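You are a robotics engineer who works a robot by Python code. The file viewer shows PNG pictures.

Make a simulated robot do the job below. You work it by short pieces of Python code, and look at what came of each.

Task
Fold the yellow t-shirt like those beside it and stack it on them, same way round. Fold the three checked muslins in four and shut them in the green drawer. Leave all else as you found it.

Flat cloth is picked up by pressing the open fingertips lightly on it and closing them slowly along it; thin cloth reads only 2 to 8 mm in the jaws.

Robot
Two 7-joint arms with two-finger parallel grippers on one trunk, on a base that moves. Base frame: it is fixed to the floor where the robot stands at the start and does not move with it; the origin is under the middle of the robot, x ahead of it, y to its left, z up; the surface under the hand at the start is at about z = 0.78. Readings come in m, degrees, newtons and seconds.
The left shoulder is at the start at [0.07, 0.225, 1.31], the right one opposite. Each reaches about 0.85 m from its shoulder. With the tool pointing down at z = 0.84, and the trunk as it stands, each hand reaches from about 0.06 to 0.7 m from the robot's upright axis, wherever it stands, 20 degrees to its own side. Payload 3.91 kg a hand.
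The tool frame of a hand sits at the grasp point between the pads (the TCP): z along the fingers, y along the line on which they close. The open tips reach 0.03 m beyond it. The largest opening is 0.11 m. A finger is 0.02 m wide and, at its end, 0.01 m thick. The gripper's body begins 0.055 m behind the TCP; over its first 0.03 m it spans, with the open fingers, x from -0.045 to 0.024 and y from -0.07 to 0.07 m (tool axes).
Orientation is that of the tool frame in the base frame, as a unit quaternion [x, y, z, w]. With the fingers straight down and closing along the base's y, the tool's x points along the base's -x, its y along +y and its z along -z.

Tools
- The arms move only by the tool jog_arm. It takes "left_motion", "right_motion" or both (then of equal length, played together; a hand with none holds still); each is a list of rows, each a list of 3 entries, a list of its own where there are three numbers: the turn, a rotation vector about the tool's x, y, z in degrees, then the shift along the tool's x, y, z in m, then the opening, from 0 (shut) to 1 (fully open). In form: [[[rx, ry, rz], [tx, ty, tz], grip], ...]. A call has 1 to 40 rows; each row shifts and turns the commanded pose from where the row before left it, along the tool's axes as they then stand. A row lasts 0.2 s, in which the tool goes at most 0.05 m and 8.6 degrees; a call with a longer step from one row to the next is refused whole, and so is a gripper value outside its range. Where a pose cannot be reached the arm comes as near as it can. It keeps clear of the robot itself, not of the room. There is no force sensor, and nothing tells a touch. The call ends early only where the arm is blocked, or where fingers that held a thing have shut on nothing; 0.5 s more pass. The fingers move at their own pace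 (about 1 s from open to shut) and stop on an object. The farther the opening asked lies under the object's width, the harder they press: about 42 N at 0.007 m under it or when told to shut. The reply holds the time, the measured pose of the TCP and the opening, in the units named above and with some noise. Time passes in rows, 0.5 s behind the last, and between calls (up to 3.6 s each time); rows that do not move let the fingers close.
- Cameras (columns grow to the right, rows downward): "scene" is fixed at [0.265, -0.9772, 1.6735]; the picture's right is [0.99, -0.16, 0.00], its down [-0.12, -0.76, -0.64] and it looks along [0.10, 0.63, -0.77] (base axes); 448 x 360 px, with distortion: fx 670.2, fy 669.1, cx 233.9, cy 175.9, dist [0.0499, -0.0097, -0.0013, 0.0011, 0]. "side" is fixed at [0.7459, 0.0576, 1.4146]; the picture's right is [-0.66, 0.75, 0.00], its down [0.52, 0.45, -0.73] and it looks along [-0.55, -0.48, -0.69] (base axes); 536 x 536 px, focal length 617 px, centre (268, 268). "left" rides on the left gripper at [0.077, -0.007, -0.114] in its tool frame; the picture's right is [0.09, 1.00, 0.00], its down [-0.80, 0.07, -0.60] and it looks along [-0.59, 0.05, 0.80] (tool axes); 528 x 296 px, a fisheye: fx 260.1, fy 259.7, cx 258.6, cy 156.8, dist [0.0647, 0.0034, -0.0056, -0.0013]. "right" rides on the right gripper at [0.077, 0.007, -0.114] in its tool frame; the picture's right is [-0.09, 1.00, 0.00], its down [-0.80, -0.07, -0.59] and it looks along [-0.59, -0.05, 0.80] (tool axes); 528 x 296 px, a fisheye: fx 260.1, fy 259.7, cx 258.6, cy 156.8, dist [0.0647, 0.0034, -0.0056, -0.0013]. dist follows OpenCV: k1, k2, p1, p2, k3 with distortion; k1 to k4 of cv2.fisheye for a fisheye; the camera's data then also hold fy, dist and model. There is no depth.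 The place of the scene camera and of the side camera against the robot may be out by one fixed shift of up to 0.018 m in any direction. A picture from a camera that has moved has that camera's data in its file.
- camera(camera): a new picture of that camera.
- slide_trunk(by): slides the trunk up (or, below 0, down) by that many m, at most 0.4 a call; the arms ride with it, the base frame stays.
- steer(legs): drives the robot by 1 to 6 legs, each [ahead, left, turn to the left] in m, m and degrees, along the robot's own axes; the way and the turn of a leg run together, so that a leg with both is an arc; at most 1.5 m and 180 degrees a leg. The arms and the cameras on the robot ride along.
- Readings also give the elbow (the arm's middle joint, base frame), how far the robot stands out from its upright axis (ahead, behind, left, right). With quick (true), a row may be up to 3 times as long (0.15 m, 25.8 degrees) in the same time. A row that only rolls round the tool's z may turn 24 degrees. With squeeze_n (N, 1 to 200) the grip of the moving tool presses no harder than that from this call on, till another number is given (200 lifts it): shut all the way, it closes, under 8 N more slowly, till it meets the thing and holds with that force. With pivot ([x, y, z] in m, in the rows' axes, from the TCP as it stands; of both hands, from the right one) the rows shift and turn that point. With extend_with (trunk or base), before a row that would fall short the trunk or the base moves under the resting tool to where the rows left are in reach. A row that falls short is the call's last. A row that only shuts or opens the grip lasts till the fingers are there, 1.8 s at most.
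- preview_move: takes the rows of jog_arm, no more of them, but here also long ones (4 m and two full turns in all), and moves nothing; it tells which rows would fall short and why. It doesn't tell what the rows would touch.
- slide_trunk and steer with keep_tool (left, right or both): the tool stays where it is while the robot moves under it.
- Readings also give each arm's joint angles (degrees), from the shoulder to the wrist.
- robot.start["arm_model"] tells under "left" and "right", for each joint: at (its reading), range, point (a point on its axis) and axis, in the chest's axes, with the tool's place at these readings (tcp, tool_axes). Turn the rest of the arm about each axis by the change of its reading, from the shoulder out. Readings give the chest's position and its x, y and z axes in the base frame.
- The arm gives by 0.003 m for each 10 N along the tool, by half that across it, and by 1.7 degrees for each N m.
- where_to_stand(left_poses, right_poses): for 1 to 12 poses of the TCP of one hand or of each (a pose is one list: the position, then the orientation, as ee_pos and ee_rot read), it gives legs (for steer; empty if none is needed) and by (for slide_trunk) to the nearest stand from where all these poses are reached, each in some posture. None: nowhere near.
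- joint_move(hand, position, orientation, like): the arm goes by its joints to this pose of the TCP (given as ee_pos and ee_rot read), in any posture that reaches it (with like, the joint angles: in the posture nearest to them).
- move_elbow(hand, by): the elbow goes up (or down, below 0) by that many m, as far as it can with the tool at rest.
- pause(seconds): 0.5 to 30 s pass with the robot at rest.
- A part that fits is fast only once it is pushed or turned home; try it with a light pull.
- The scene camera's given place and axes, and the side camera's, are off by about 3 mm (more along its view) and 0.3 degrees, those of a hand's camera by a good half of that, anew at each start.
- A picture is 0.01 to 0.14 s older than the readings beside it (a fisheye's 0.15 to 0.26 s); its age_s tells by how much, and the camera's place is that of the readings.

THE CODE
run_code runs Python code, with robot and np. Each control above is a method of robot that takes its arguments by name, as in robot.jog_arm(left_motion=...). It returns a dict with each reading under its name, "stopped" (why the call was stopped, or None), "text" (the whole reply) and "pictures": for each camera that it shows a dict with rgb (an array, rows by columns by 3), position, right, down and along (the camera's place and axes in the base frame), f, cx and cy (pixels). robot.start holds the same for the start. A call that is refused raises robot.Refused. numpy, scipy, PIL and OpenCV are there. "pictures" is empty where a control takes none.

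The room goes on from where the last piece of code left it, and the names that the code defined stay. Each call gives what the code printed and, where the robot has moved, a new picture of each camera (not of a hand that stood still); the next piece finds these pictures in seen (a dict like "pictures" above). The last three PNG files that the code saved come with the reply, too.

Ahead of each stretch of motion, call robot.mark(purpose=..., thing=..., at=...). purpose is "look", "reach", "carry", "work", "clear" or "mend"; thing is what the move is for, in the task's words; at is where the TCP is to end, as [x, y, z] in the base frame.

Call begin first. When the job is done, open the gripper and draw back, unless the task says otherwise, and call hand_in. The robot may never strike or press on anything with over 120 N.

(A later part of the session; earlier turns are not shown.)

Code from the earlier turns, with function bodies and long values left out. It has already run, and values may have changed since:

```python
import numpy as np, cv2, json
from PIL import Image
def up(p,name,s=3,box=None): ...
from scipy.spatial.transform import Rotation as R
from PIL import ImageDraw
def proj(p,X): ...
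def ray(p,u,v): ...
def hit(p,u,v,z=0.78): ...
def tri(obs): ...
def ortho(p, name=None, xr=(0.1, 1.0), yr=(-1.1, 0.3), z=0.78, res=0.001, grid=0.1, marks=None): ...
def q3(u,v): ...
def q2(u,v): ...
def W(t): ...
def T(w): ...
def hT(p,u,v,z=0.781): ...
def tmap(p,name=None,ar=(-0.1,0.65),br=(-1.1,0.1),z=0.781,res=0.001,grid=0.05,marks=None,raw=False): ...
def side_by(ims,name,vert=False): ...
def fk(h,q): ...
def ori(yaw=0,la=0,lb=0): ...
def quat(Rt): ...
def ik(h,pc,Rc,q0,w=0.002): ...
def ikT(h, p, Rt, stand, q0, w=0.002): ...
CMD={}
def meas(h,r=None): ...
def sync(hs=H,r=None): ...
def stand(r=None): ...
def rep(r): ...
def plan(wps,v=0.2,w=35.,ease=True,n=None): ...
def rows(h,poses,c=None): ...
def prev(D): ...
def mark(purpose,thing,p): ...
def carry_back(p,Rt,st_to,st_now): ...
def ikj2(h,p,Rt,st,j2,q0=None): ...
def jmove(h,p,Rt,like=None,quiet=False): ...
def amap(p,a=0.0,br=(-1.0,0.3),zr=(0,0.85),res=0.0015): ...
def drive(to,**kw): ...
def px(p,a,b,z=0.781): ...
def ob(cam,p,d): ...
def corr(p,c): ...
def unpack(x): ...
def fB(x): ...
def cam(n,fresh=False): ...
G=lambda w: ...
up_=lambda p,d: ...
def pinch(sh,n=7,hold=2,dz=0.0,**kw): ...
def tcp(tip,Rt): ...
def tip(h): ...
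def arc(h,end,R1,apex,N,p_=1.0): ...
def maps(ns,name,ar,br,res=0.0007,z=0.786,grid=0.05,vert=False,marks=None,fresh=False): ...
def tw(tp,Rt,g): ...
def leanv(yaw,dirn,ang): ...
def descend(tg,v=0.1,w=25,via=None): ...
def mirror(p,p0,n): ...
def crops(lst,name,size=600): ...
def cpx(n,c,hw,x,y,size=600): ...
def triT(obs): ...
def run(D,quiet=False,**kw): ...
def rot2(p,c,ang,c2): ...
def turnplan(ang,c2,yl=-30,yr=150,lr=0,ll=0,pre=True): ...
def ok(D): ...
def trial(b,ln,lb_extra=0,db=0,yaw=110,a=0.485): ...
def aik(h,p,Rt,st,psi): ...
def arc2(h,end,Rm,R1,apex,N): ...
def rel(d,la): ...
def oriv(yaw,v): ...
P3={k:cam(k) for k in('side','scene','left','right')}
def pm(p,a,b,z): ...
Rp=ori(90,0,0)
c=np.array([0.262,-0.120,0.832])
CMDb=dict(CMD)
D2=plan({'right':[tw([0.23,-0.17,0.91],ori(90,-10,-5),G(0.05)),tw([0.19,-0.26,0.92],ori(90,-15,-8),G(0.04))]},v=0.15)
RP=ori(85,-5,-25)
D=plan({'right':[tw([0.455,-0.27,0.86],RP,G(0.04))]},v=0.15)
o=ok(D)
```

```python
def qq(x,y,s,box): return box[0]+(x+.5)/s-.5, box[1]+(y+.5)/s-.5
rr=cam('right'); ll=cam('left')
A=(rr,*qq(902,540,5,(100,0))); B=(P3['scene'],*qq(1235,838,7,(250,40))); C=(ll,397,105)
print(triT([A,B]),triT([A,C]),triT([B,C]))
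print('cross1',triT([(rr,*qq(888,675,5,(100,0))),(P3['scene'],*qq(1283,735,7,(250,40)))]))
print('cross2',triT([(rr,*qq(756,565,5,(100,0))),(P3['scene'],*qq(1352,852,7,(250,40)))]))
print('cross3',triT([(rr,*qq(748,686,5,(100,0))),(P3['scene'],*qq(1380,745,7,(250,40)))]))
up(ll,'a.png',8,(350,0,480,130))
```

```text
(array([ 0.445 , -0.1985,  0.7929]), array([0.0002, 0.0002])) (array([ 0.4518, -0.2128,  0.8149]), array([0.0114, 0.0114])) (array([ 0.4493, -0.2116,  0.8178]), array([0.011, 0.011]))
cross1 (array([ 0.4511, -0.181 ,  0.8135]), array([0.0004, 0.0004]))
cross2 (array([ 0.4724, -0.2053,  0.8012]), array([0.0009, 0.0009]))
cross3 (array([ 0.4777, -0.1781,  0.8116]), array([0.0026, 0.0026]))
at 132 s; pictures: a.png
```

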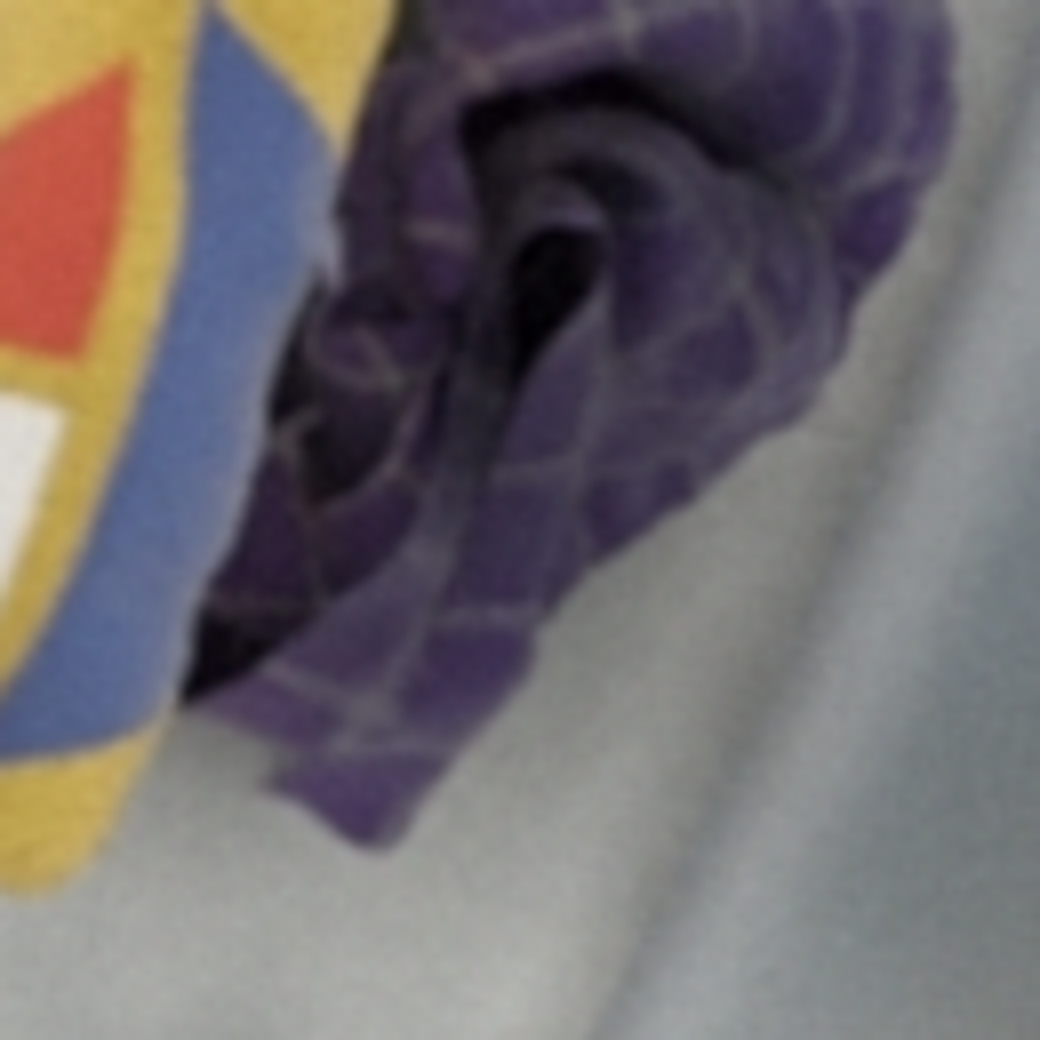

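```python
def handpts(p,Rt):
    P=[[x,y,z] for x in(-0.045,0.024) for y in(-0.07,0.07) for z in(-0.055,-0.115)]+[[x,y,z] for x in(0.06,0.11) for y in(-0.03,0.03) for z in(-0.09,-0.14)]
    return np.array(P)@Rt.T+p
RG=ori(45,-11,-19); tg=np.array([0.455,-0.190,0.7915])
print(handpts(tcp(tg,RG),RG).round(3)[:8]); print('wrist',tg-0.22*RG[:,2])
D=plan({'right':[tw([0.452,-0.215,0.835],RG,G(0.045)),tw(tg-0.02*RG[:,2],RG,G(0.045)),tw(tg,RG,G(0.045))]},v=0.08,w=30)
print(len(D['right']),ok(D))
```

```text
[[ 0.519 -0.237  0.88 ]
 [ 0.508 -0.256  0.935]
 [ 0.419 -0.14   0.893]
 [ 0.408 -0.159  0.949]
 [ 0.473 -0.281  0.855]
 [ 0.462 -0.301  0.911]
 [ 0.373 -0.185  0.868]
 [ 0.362 -0.204  0.924]]
wrist [ 0.41378905 -0.26118255  0.99554583]
12 (False, "right hand would fall short: row 10, 11, 12 (row 10: the arm would meet the robot's body; short by 0.008 m and 0.0 degrees; the last pose is in reach with the trunk moved by -0.1 m; with extend_with the robot looks for a place fro")
at 132 s; pictures: scene, side
```

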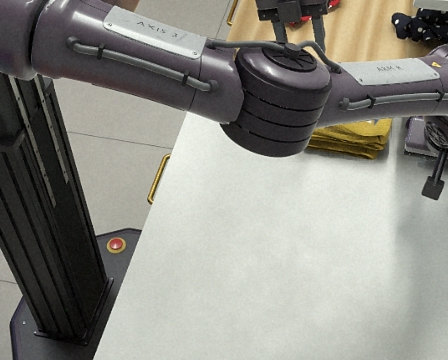

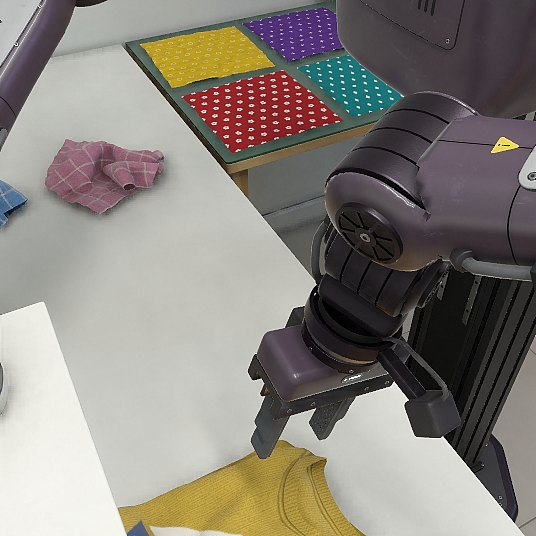

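```python
RG=ori(45,-13,-26)
print(handpts(tcp(tg,RG),RG).round(3)[[4,6,8,12]]); print('wrist',tg-0.22*RG[:,2])
D=plan({'right':[tw([0.447,-0.222,0.835],RG,G(0.045)),tw(tg-0.02*RG[:,2],RG,G(0.045)),tw(tg,RG,G(0.045))]},v=0.08,w=30)
o=ok(D); print(o)
if o[0]:
    D=plan({'right':[tw(tg-0.045*RG[:,2],RG,G(0.045))]},v=0.08,w=30)
    mark('reach','purple checked muslin',tcp(tg,RG)); r=run(D)
    p=cam('right',True); I=Image.fromarray(p['rgb'][30:200,150:380]).resize((1150,850),Image.BICUBIC); Dr=ImageDraw.Draw(I)
    for X,col in(([0.445,-0.1985,0.793],'red'),([0.451,-0.181,0.8135],'yellow'),([0.4724,-0.2053,0.8012],'cyan')):
        u,v=(proj(p,W(X))-[150,30]+.5)*5; Dr.ellipse([u-5,v-5,u+5,v+5],outline=col,width=2)
    I.save('a.png')
```

```text
[[ 0.472 -0.288  0.844]
 [ 0.37  -0.194  0.865]
 [ 0.411 -0.298  0.864]
 [ 0.379 -0.328  0.841]]
wrist [ 0.40719762 -0.28560476  0.98378797]
(True, 'every row is in reach')
left T [ 0.2044 -0.1385  0.9688] err mm [-0.2  1.2 -0.2] rot 0.1 w 0.0496 q [100, 67, -124, 138, -59, -26, 63] elb [0.06 0.15 1.32]
right T [ 0.4387 -0.2223  0.8574] err mm [-0.   0.3  0.3] rot 0.2 w 0.0437 q [67, -2, -96, 47, -42, -4, 88] elb [ 0.2  -0.54  1.19]
t 134.7 stand [np.float64(-0.1379), np.float64(-0.3445), np.float64(-0.5), 1.3089]
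at 135 s; pictures: scene, right, side, a.png
```

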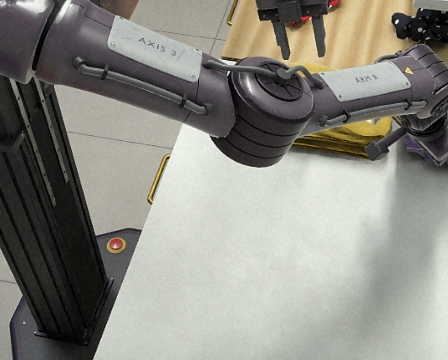

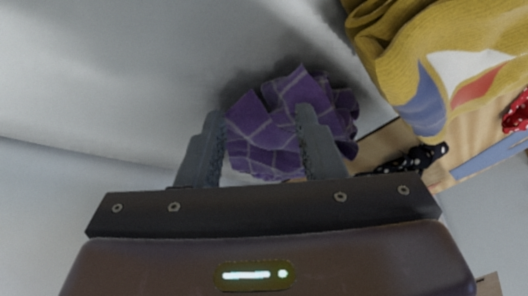

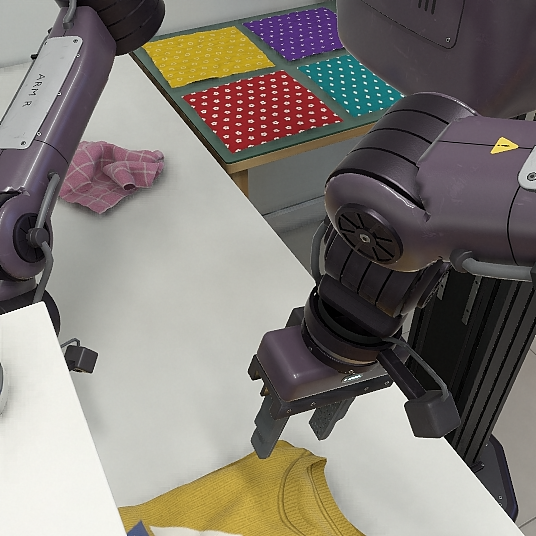

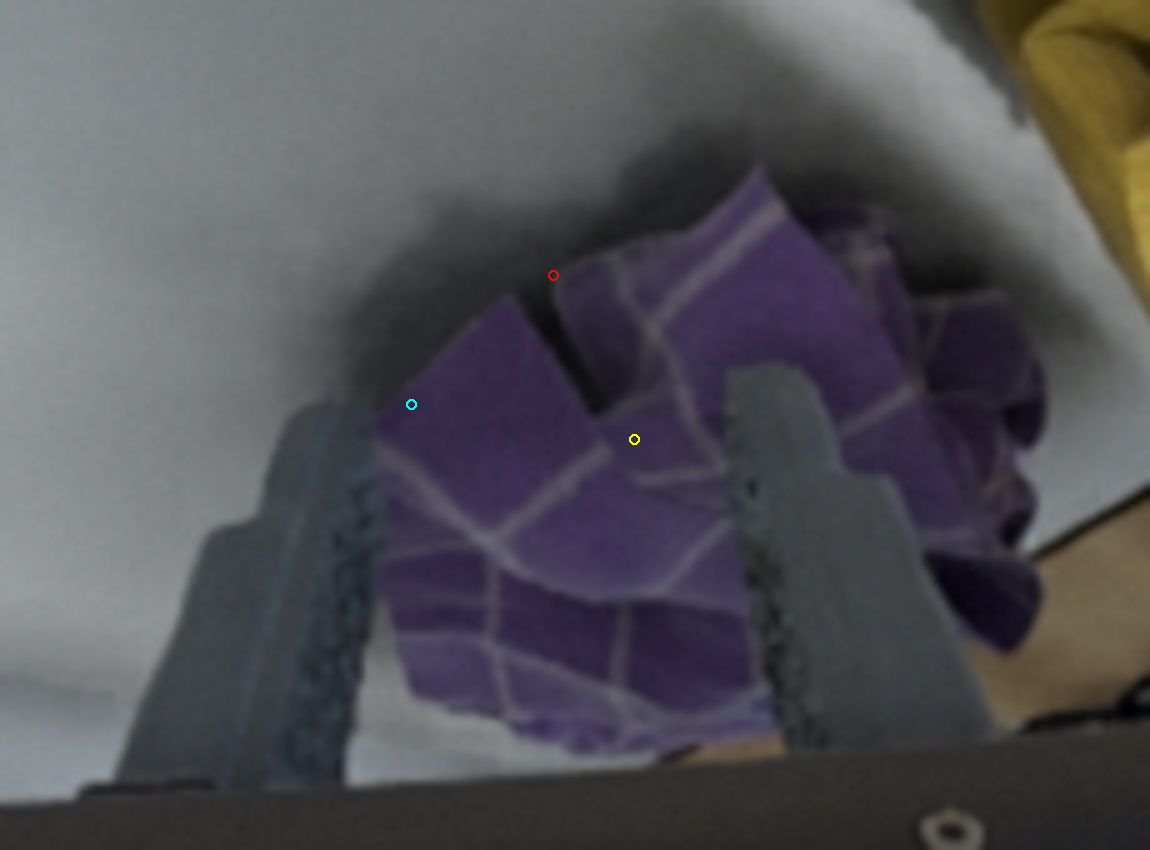

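```python
p2=p
f=lambda x,y:(p2,*qq(x,y,5,(150,30)))
c1=triT([A,B,f(511,293)]); print('corner1',c1,triT([A,f(511,293)]),triT([B,f(511,293)]))
print('e1',triT([(rr,*qq(888,675,5,(100,0))),f(607,452)])); print('e2',triT([(rr,*qq(756,565,5,(100,0))),f(378,445)])); print('x',triT([(rr,*qq(748,686,5,(100,0))),f(493,543)]))
print('corner2',triT([(P3['scene'],*qq(1098,775,7,(250,40))),f(760,165)]))
print('fold under',triT([(P3['scene'],*qq(1250,800,7,(250,40))),f(560,275)]))
```

```text
corner1 (array([ 0.4438, -0.2096,  0.803 ]), array([0.0009, 0.0014, 0.0005])) (array([ 0.4444, -0.2097,  0.8022]), array([0.0002, 0.0002])) (array([ 0.4425, -0.2115,  0.8056]), array([0.0007, 0.0007]))
e1 (array([ 0.4498, -0.1902,  0.8197]), array([0.0002, 0.0002]))
e2 (array([ 0.4714, -0.2148,  0.8108]), array([0.0018, 0.0018]))
x (array([ 0.4782, -0.1874,  0.8178]), array([0.0005, 0.0005]))
corner2 (array([ 0.4096, -0.1921,  0.7987]), array([0.0016, 0.0016]))
fold under (array([ 0.4472, -0.1908,  0.7924]), array([0.0046, 0.0046]))
at 135 s; pictures: none, as the robot has not moved
```

```python
tg=np.array([0.4575,-0.200,0.7995])
mark('reach','purple checked muslin',tcp(tg,RG))
D=plan({'right':[tw(tg-0.02*RG[:,2],RG,G(0.045)),tw(tg,RG,G(0.045))]},v=0.06)
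run(D,quiet=True); pic1=cam('right',True)
r=pinch({'right':(0,0)},n=5)
side_by([Image.fromarray(q['rgb'][30:200,150:380]).resize((805,595),Image.BICUBIC) for q in (pic1,cam('right',True))],'a.png')
```

```text
left T [ 0.2044 -0.1384  0.9688] err mm [-0.2  1.3 -0.2] rot 0.1 w 0.0496 q [100, 67, -124, 138, -59, -26, 63] elb [0.06 0.15 1.32]
right T [ 0.4507 -0.2119  0.8256] err mm [-0.2  1.1 -0.1] rot 0.3 w 0.0013 q [64, -12, -99, 28, -40, 3, 83] elb [ 0.19 -0.49  1.18]
t 140.0 stand [np.float64(-0.1379), np.float64(-0.3445), np.float64(-0.5), 1.3089]
at 140 s; pictures: scene, right, side, a.png
```

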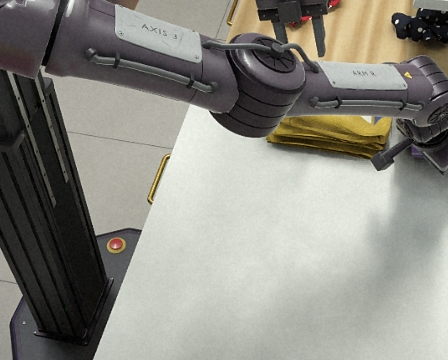

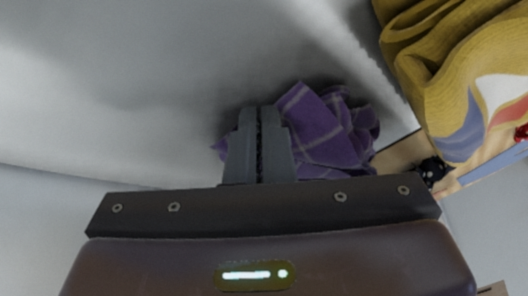

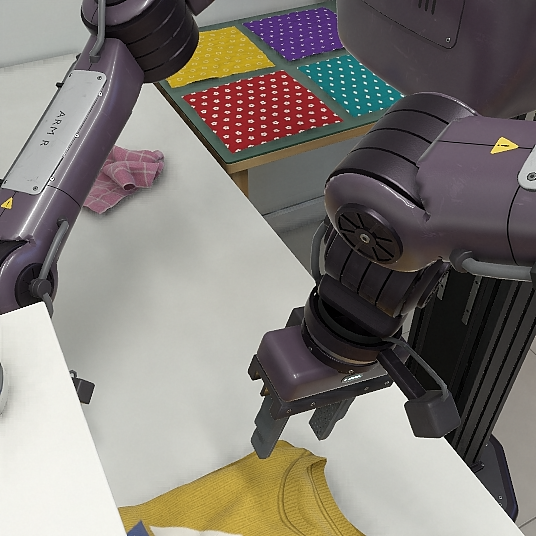

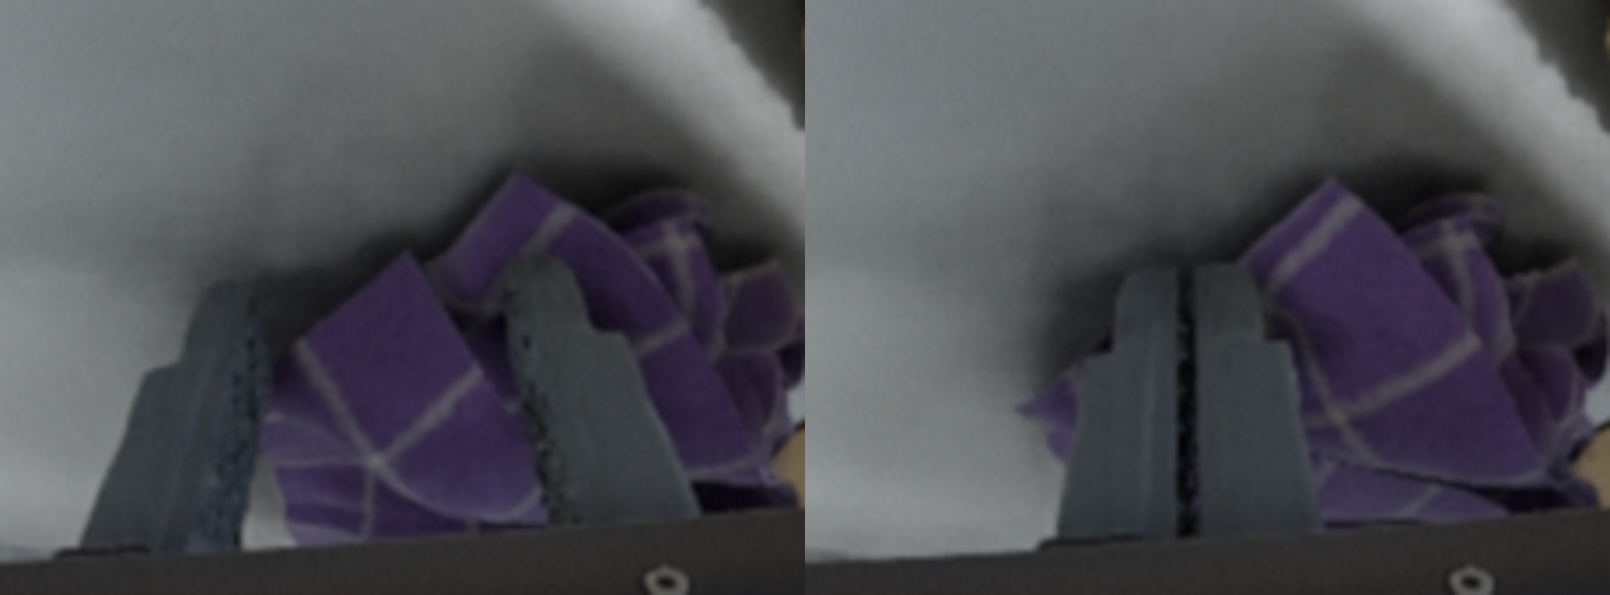

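```python
mark('carry','purple checked muslin',[0.45,-0.33,0.88])
D=plan({'right':[tw([0.458,-0.225,0.815],RG,0),tw([0.46,-0.33,0.86],ori(55,-13,-22),0)]},v=0.1)
r=run(D)
```

```text
left T [ 0.2044 -0.1386  0.9689] err mm [-0.1  1.1 -0.1] rot 0.1 w 0.0496 q [100, 67, -124, 138, -58, -26, 62] elb [0.06 0.15 1.32]
right T [ 0.4526 -0.3401  0.8873] err mm [-0.8  1.1  0.2] rot 0.2 w 0.0011 q [73, 16, -98, 65, -46, -4, 79] elb [ 0.21 -0.64  1.22]
t 142.9 stand [np.float64(-0.1379), np.float64(-0.3445), np.float64(-0.5), 1.3097]
at 143 s; pictures: scene, right, side
```

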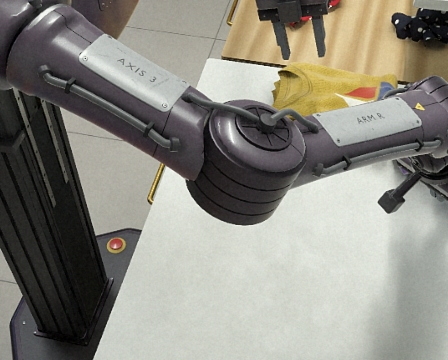

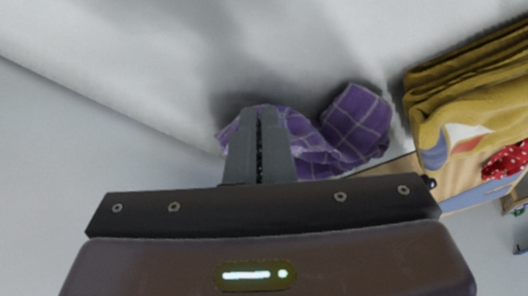

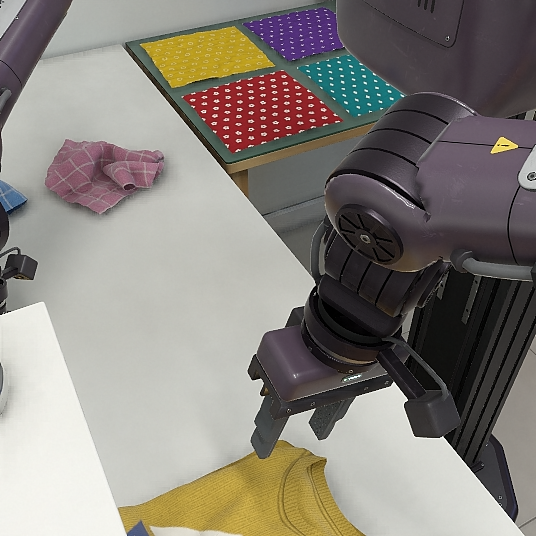

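```python
mark('carry','purple checked muslin',[0.30,-0.43,1.18])
D=plan({'right':[tw([0.455,-0.43,0.97],ori(65,-18,-22),0),tw([0.40,-0.46,1.09],ori(75,-22,-25),0),tw([0.31,-0.41,1.16],ori(80,-20,-35),0)]},v=0.15)
o=ok(D); print(o)
if o[0]:
    r=run(D)
    mark('carry','purple checked muslin',[0.22,-0.54,1.18]); r=drive([-0.23,-0.47,0])
```

```text
(True, 'every row is in reach')
left T [ 0.2046 -0.1394  0.9689] err mm [ 0.1  0.4 -0.1] rot 0.0 w 0.0496 q [100, 67, -124, 138, -59, -26, 63] elb [0.06 0.15 1.32]
right T [ 0.2996 -0.4271  1.1829] err mm [-0.8 -0.3  0. ] rot 0.4 w 0.0008 q [99, 62, -83, 130, -59, 6, 83] elb [ 0.08 -0.83  1.34]
t 146.5 stand [np.float64(-0.1379), np.float64(-0.3445), np.float64(-0.5), 1.3089]
left T [ 0.1116 -0.2618  0.9693] err mm [0. 0. 0.] rot 0.0 w 0.0496 q [100, 67, -124, 138, -59, -26, 63] elb [-0.03  0.03  1.32]
right T [ 0.2093 -0.5491  1.183 ] err mm [0. 0. 0.] rot 0.0 w 0.0008 q [99, 62, -83, 130, -59, 6, 83] elb [-0.   -0.95  1.34]
t 148.6 stand [np.float64(-0.2311), np.float64(-0.4708), np.float64(0.1), 1.309]
at 149 s; pictures: scene, right, left, side
```

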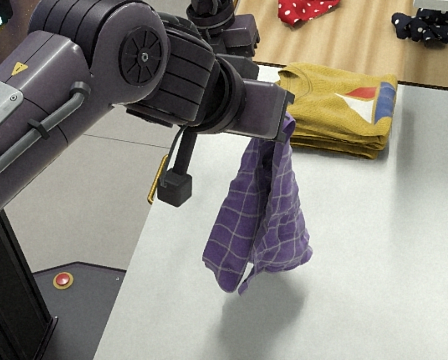

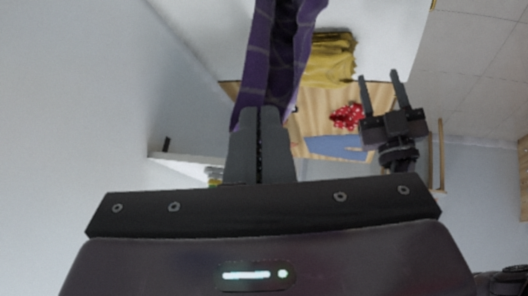

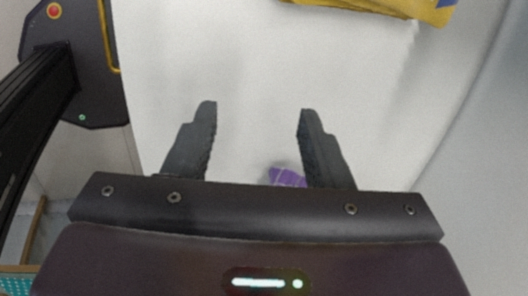

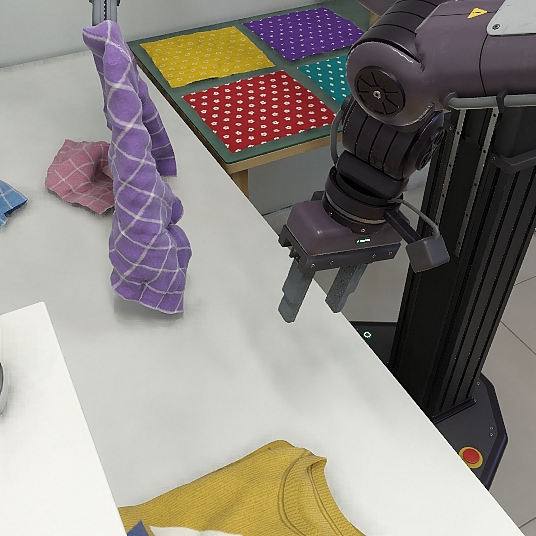

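```python
def zoom(n,box,s,fresh=False,grid=20):
    p=cam(n,fresh) if isinstance(n,str) else n
    I=Image.fromarray(np.asarray(p['rgb'])).crop(box).resize(((box[2]-box[0])*s,(box[3]-box[1])*s),Image.BICUBIC); Dr=ImageDraw.Draw(I,'RGBA')
    if grid:
        for u in range(int(np.ceil(box[0]/grid))*grid,box[2],grid): x=(u-box[0]+.5)*s; Dr.line([(x,0),(x,8)],fill=(255,0,0,255)); Dr.text((x+2,8),str(u),fill=(255,0,0,255))
        for v in range(int(np.ceil(box[1]/grid))*grid,box[3],grid): y=(v-box[1]+.5)*s; Dr.line([(0,y),(8,y)],fill=(255,0,0,255)); Dr.text((10,y-5),str(v),fill=(255,0,0,255))
    return I
zoom('side',(60,0,220,330),4).save('a.png'); zoom('scene',(185,100,330,310),6).save('b.png'); zoom('right',(200,0,340,190),5).save('c.png')
```

```text
at 149 s; pictures: a.png, b.png, c.png
```

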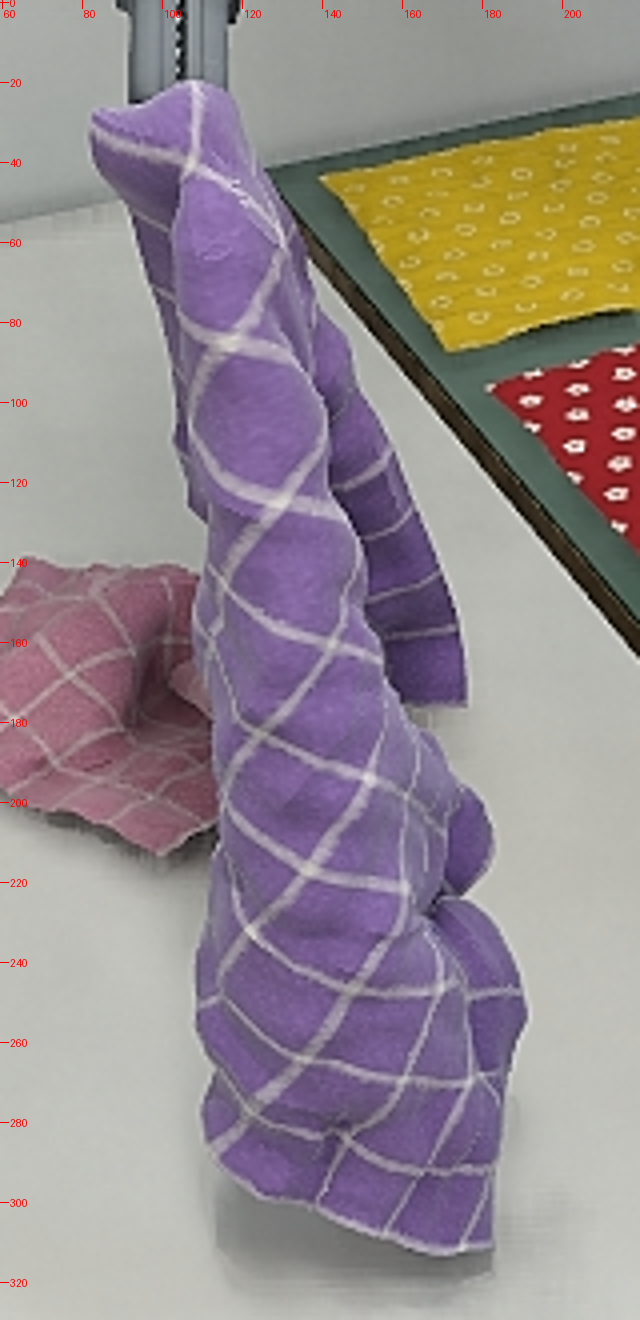

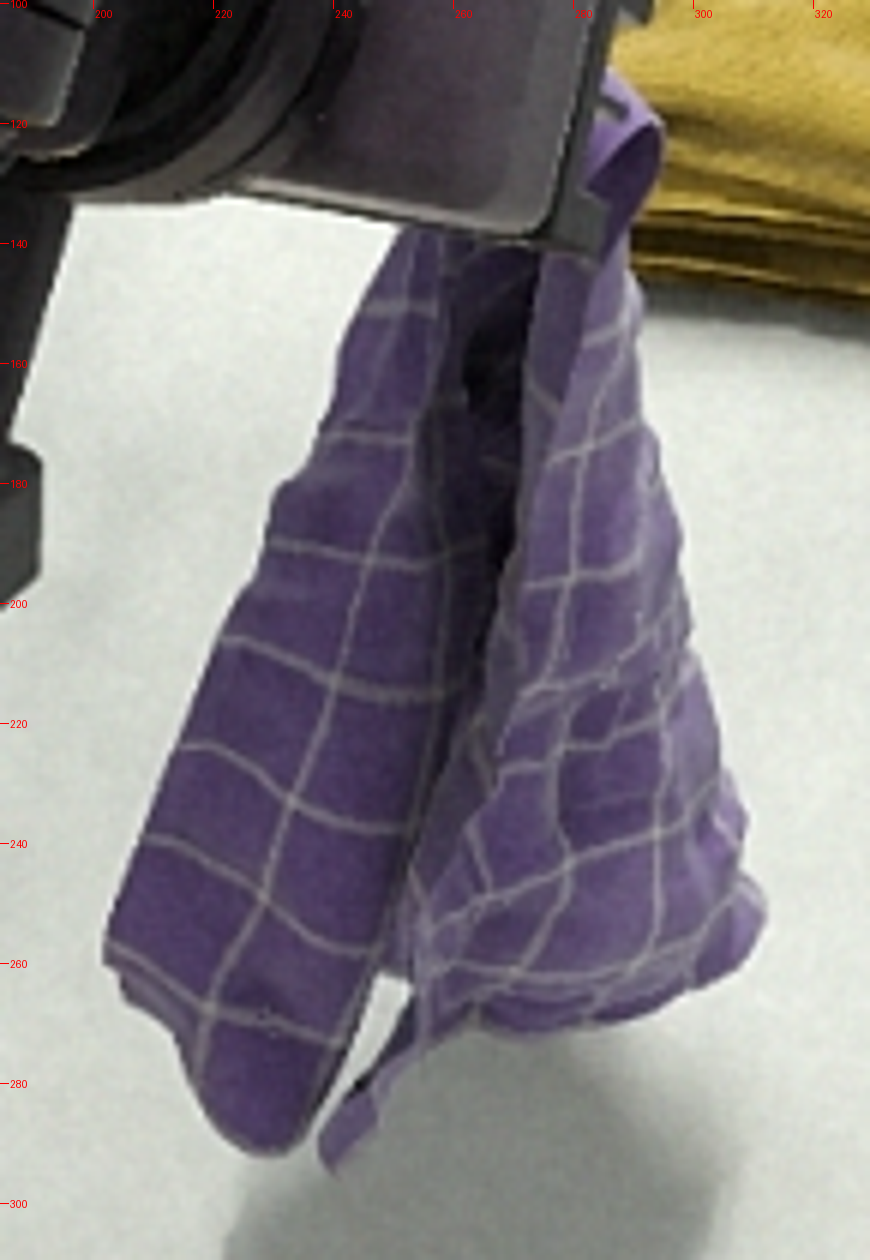

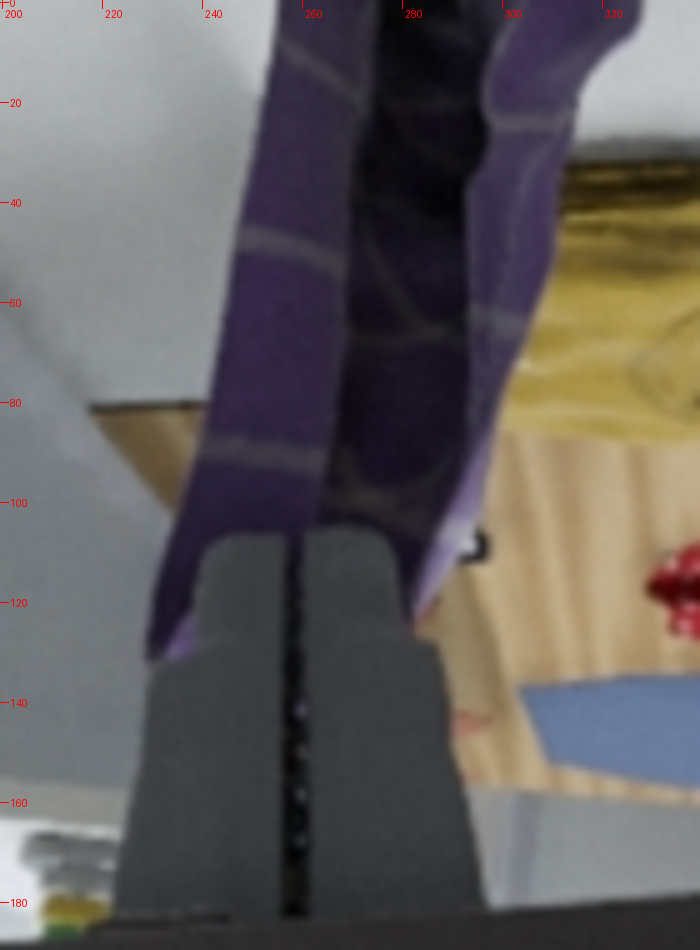

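```python
sd_,sc_,l_,r_=[cam(k,True) for k in('side','scene','left','right')]
print('tip',tip('right'))
cs={'s_wing':(176,176),'s_low':(182.5,311),'s_b1':(183,212),'s_b2':(191,253),'s_l':(110,281),'s_l2':(108,128)}
cc={'c_wing':(202,260),'c_wb':(229,292),'c_tip':(240.5,295),'c_r':(312,251),'c_mid':(250,262)}
for k,u in cs.items():
    for j,v in cc.items():
        X,res=triT([(sd_,*u),(sc_,*v)])
        if res[0]<0.006: print(k,j,X,res, 'dist',np.linalg.norm(X-tip('right')).round(3))
zoom(l_,(240,140,340,200),8).save('a.png')
```

```text
tip [ 0.2188925  -0.53220835  1.16013157]
s_wing c_wing [ 0.1455 -0.5726  0.9308] [0.0043 0.0043] dist 0.244
s_low c_tip [ 0.1827 -0.5059  0.7425] [0.0034 0.0034] dist 0.42
s_low c_mid [ 0.1915 -0.4687  0.7837] [0.0051 0.0051] dist 0.383
s_l c_r [ 0.2799 -0.483   0.8673] [0.0005 0.0005] dist 0.303
s_l2 c_tip [ 0.2108 -0.6428  0.9849] [0.0027 0.0027] dist 0.207
s_l2 c_mid [ 0.2162 -0.6085  1.0048] [0.004 0.004] dist 0.173
at 153 s; pictures: a.png
```

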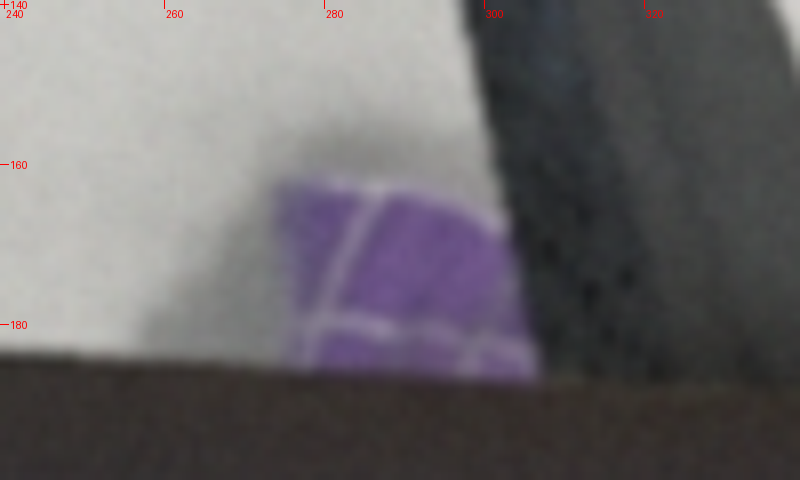

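```python
sync(['right'])
p0,R0_,_=CMD['right']; N=14
Dr_=[]
for i in range(1,N+1):
    u=i/N; s=0.5*u+0.5*(1-np.cos(np.pi*u))/2
    Dr_.append((p0,R0_@R.from_euler('z',-175*s,degrees=True).as_matrix(),0))
Dl=plan({'left':[tw([0.19,-0.35,0.96],ori(-90,-8,58),G(0.055))]},n=N)['left']
print(len(Dl)); Dr_+=[Dr_[-1]]*(len(Dl)-N)
D={'left':Dl,'right':Dr_}
o=ok(D); print(o)
if o[0]:
    mark('reach','purple checked muslin',Dl[-1][0]); r=run(D)
```

```text
14
(True, 'every row is in reach')
left T [ 0.1872 -0.3233  0.9754] err mm [ 0.7  1.4 -0.3] rot 0.3 w 0.0554 q [85, 71, -122, 111, -14, 28, 42] elb [-0.05  0.03  1.29]
right T [ 0.2096 -0.548   1.1829] err mm [ 0.3  1.1 -0.1] rot 0.3 w 0.0008 q [108, 62, -93, 130, -55, 7, -90] elb [-0.01 -0.95  1.36]
t 158.6 stand [np.float64(-0.2311), np.float64(-0.4707), np.float64(0.1), 1.3088]
at 159 s; pictures: scene, right, left, side
```

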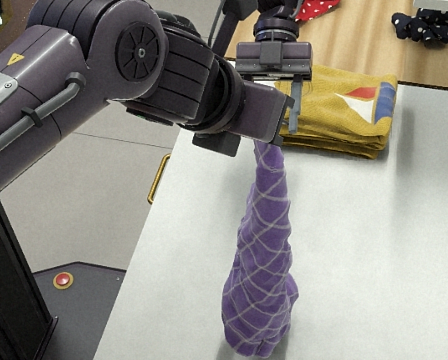

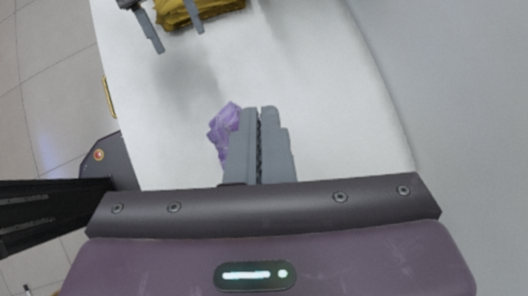

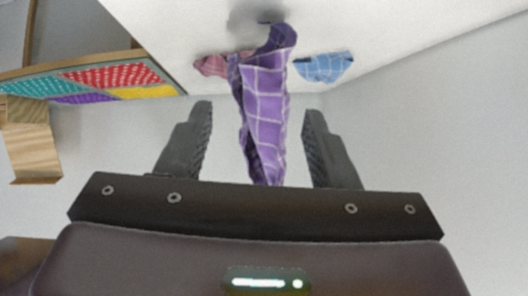

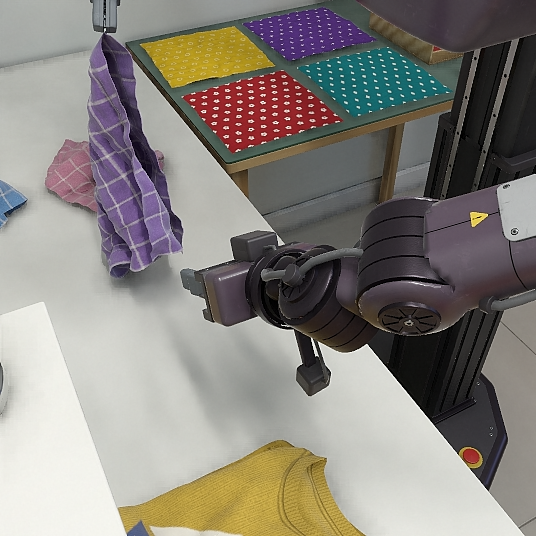

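```python
sd_,l_=cam('side',True),cam('left',True)
zoom(sd_,(70,10,210,290),4).save('a.png'); zoom(l_,(200,0,320,190),6).save('b.png')
```

```text
at 160 s; pictures: a.png, b.png
```

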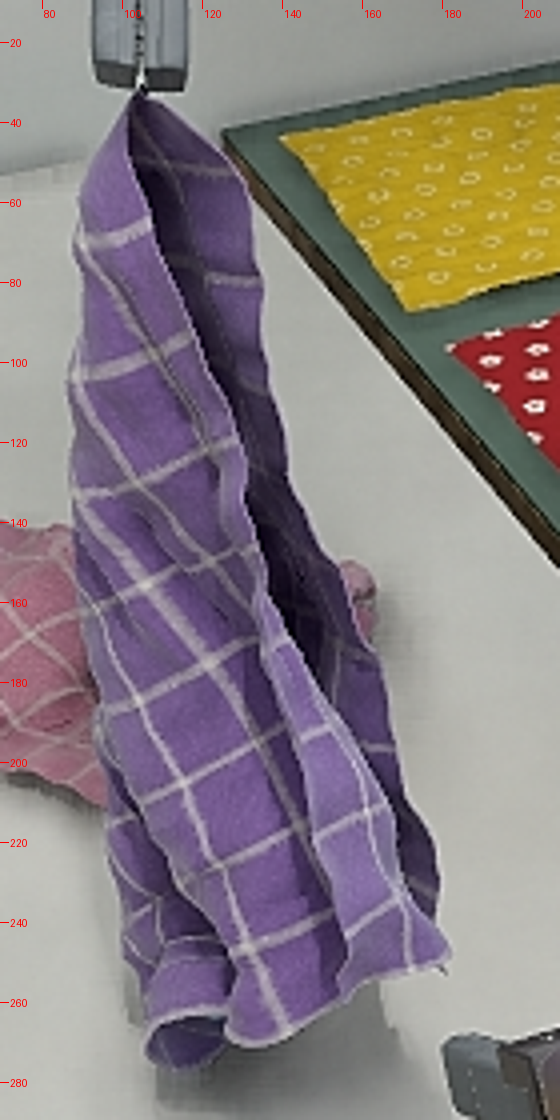

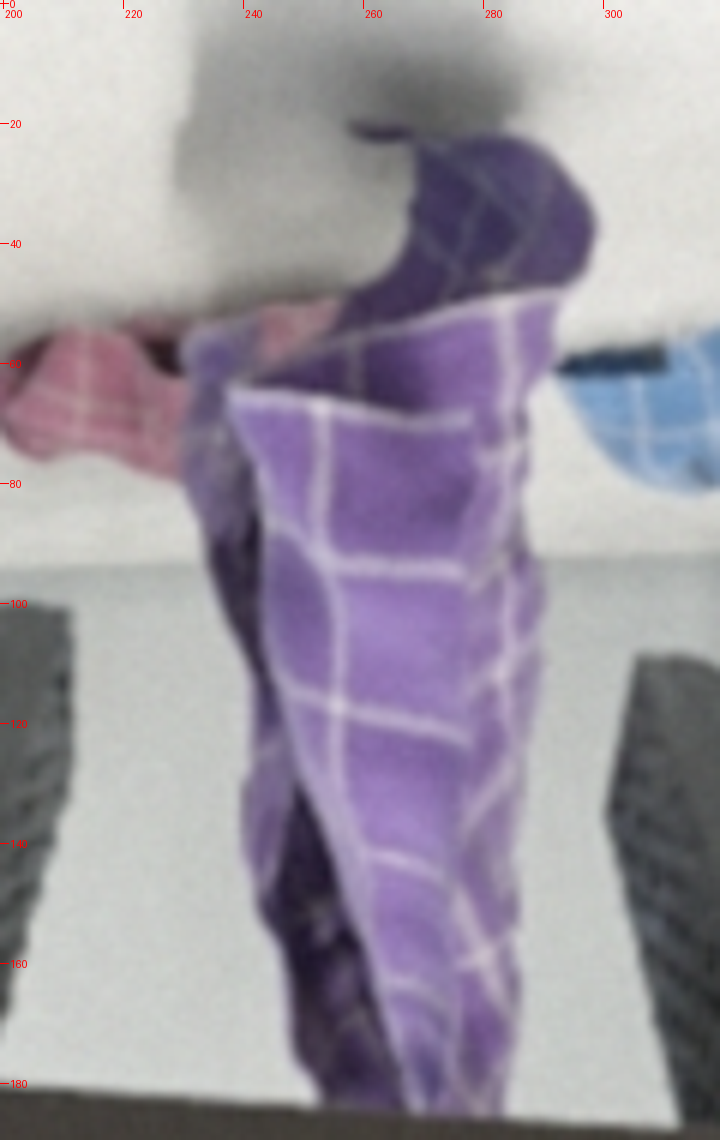

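```python
for nm,s_,l2 in[('corner',(155,253),(278,68)),('bend',(182,249),(238,64.5)),('line1',(172,251.5),(253,66)),('edge1',(155.5,242.5),(277,94.5)),('x1',(170,234),(254,93)),('edge2',(147.5,219),(277,122.5)),('x2',(163,211.5),(255.5,117)),('back',(141,267),(283.5,48.5)),('back2',(127,268),(293,48)),('edge3',(145,194),(273,145))]:
    X,res=triT([(sd_,*s_),(l_,*l2)]); print(nm,X,res,np.linalg.norm(X-tip('right')).round(3))
print(tip('right'))
```

```text
corner [ 0.2237 -0.4681  0.8995] [0.0035 0.0035] 0.268
bend [ 0.184  -0.472   0.8916] [0.0011 0.0011] 0.277
line1 [ 0.1992 -0.469   0.8949] [0. 0.] 0.273
edge1 [ 0.2217 -0.4554  0.9292] [0.0003 0.0003] 0.243
x1 [ 0.1991 -0.467   0.9253] [0.0001 0.0001] 0.245
edge2 [ 0.2233 -0.4673  0.9578] [0.0001 0.0001] 0.213
x2 [ 0.2006 -0.4804  0.9509] [0.0008 0.0008] 0.216
back [ 0.2378 -0.4881  0.8683] [0.0005 0.0005] 0.296
back2 [ 0.2531 -0.501   0.8628] [0.0002 0.0002] 0.301
edge3 [ 0.2191 -0.4801  0.9833] [0.0011 0.0011] 0.184
[ 0.2188925  -0.53220835  1.16013157]
at 160 s; pictures: none, as the robot has not moved
```

```python
t=tip('right'); R0_=CMD['right'][1]; N=12; Dr_=[]
for i in range(1,N+1):
    u=i/N; s=(1-np.cos(np.pi*u))/2*0.7+0.3*u
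    Dr_.append(tw(t,R.from_euler('z',55*s,degrees=True).as_matrix()@R0_,0))
RLa=R.from_euler('z',-12,degrees=True).as_matrix()@ori(-90,0,62)
Dl=plan({'left':[tw([0.185,-0.40,0.95],RLa,G(0.04))]},n=N)['left']
D={'left':Dl,'right':Dr_}
o=ok(D); print(o)
if o[0]:
    mark('reach','purple checked muslin',Dl[-1][0]); r=run(D)
```

```text
(True, 'every row is in reach')
left T [ 0.191  -0.3733  0.9636] err mm [ 0.5  0.8 -0.5] rot 0.3 w 0.0405 q [83, 54, -120, 98, -18, 43, 43] elb [ 0.02 -0.01  1.28]
right T [ 0.2283 -0.5481  1.1823] err mm [ 1.   1.7 -0.7] rot 0.2 w 0.0008 q [112, 45, -103, 99, -63, 49, -152] elb [ 0.05 -0.89  1.39]
t 163.4 stand [np.float64(-0.2311), np.float64(-0.4707), np.float64(0.1), 1.3084]
at 164 s; pictures: scene, right, left, side
```

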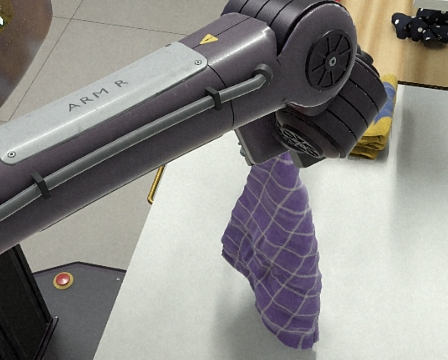

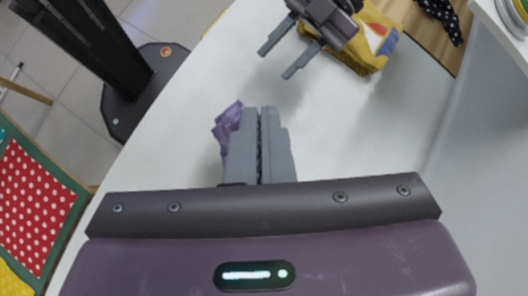

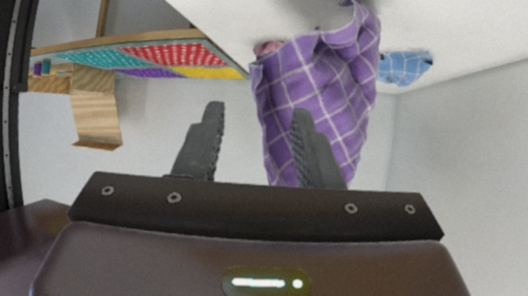

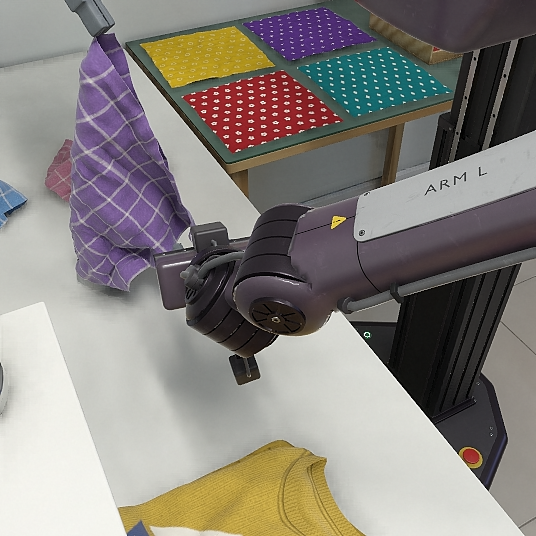

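```python
sd_,l_=cam('side',True),cam('left',True)
zoom(sd_,(100,120,260,300),5).save('a.png'); zoom(l_,(180,0,340,190),5).save('b.png')
```

```text
at 164 s; pictures: a.png, b.png
```

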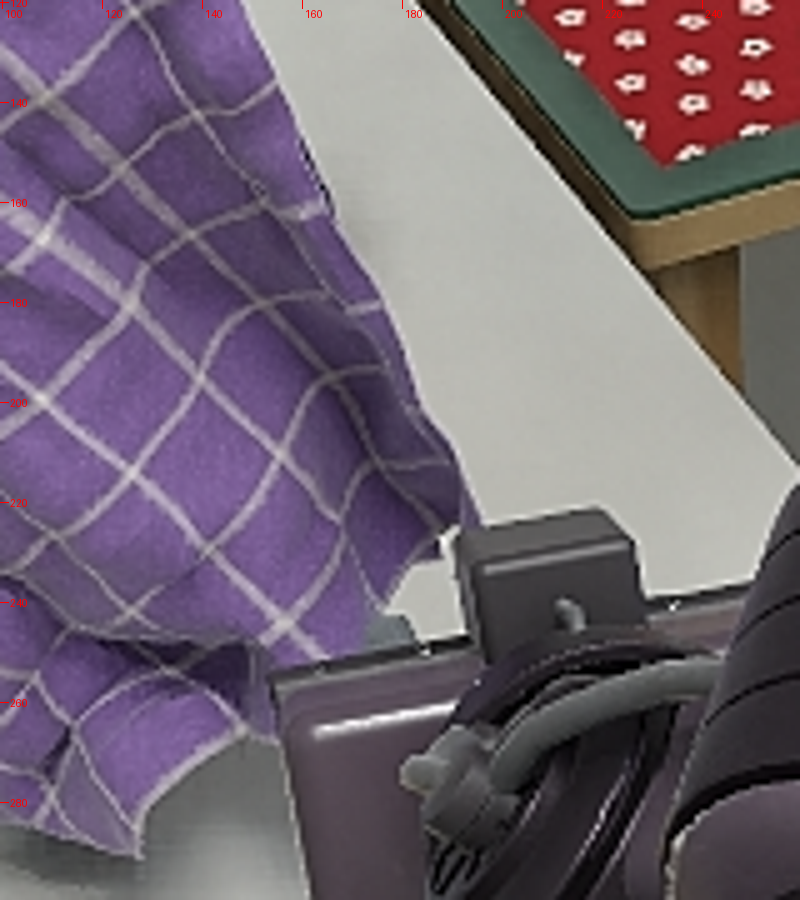

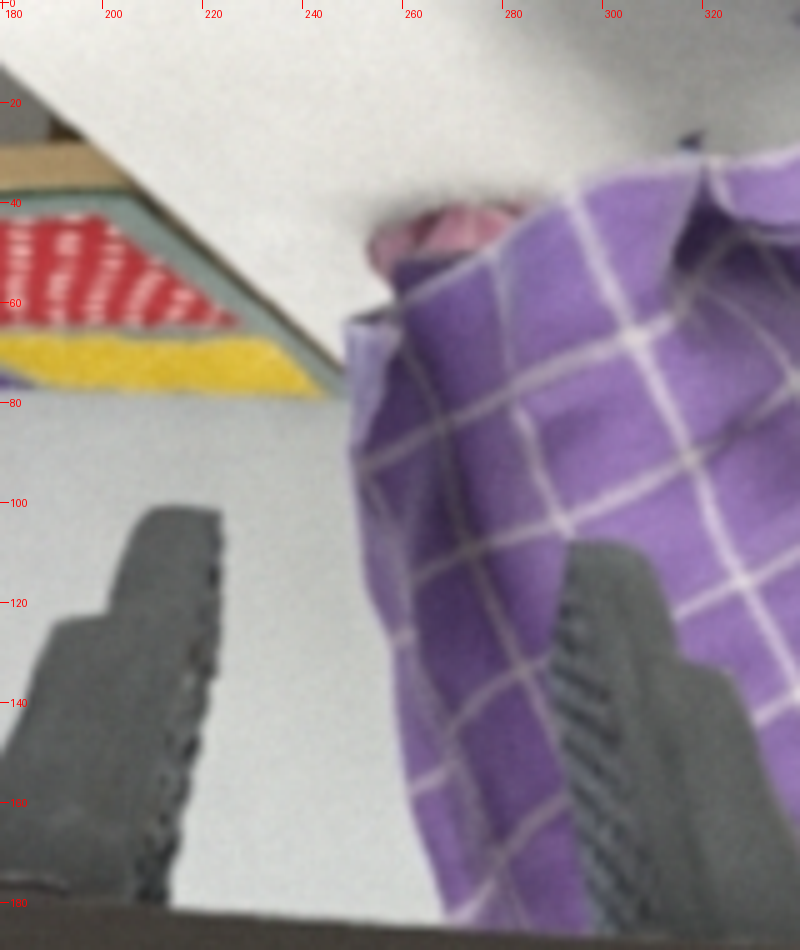

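```python
t=tip('right')
for nm,X in[('corner',[0.224,-0.464,0.8995]),('bend',[0.184,-0.472,0.8916]),('edge1',[0.2217,-0.4554,0.9292]),('edge2',[0.2233,-0.4673,0.9578]),('x1',[0.1991,-0.467,0.9253]),('back',[0.2378,-0.4881,0.8683])]:
    Y=rot2(X,t[:2],55,t[:2]); print(nm,Y.round(3),proj(sd_,W(Y)).round(1),proj(l_,W(Y)).round(1),proj(cam('scene'),W(Y)).round(1))
for nm,s_,l2 in[('corner',(195,223),(259,65)),('bend',(187,229),(249,64)),('x',(191,212),(251,92)),('e2',(175.5,181),(262,157)),('e2b',(175.5,181),(260,127)),('e3',(165,161),(262,157)),('bk',(174,242),(279,50)),('bk2',(156,245),(307,67))]:
    X,res=triT([(sd_,*s_),(l_,*l2)]); print(nm,X,res,np.linalg.norm(X-tip('right')).round(3))
zoom('scene',(200,150,340,360),5,True).save('a.png'); zoom('right',(190,80,280,180),8,True).save('b.png')
```

```text
corner [ 0.166 -0.489  0.9  ] [190.2 231.9] [259.2  67.2] [234.1 227.4]
bend [ 0.15  -0.526  0.892] [191.5 217.1] [250.8  66.4] [216.9 249.8]
edge1 [ 0.158 -0.486  0.929] [195.2 213.3] [247.4  96.5] [228.6 212.2]
edge2 [ 0.168 -0.491  0.958] [183.5 195.1] [256.7 126.9] [235.2 204. ]
x1 [ 0.154 -0.511  0.925] [190.5 204.2] [249.5  94.9] [222.2 227.7]
back [ 0.194 -0.491  0.868] [172.  255.2] [290.5  38.6] [252.4 244.7]
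corner [ 0.1568 -0.5083  0.8944] [0.0052 0.0052] 0.274
bend [ 0.1586 -0.5036  0.8931] [0.0062 0.0062] 0.275
x [ 0.1586 -0.498   0.9234] [0.0003 0.0003] 0.247
e2 [ 0.1776 -0.4854  0.9859] [0.0005 0.0005] 0.185
e2b [ 0.1666 -0.5227  0.9587] [0. 0.] 0.208
e3 [ 0.174  -0.5236  0.9913] [0.0024 0.0024] 0.175
bk [ 0.1829 -0.5067  0.8762] [0.0013 0.0013] 0.287
bk2 [ 0.2123 -0.4898  0.8956] [0.0007 0.0007] 0.268
at 164 s; pictures: a.png, b.png
```

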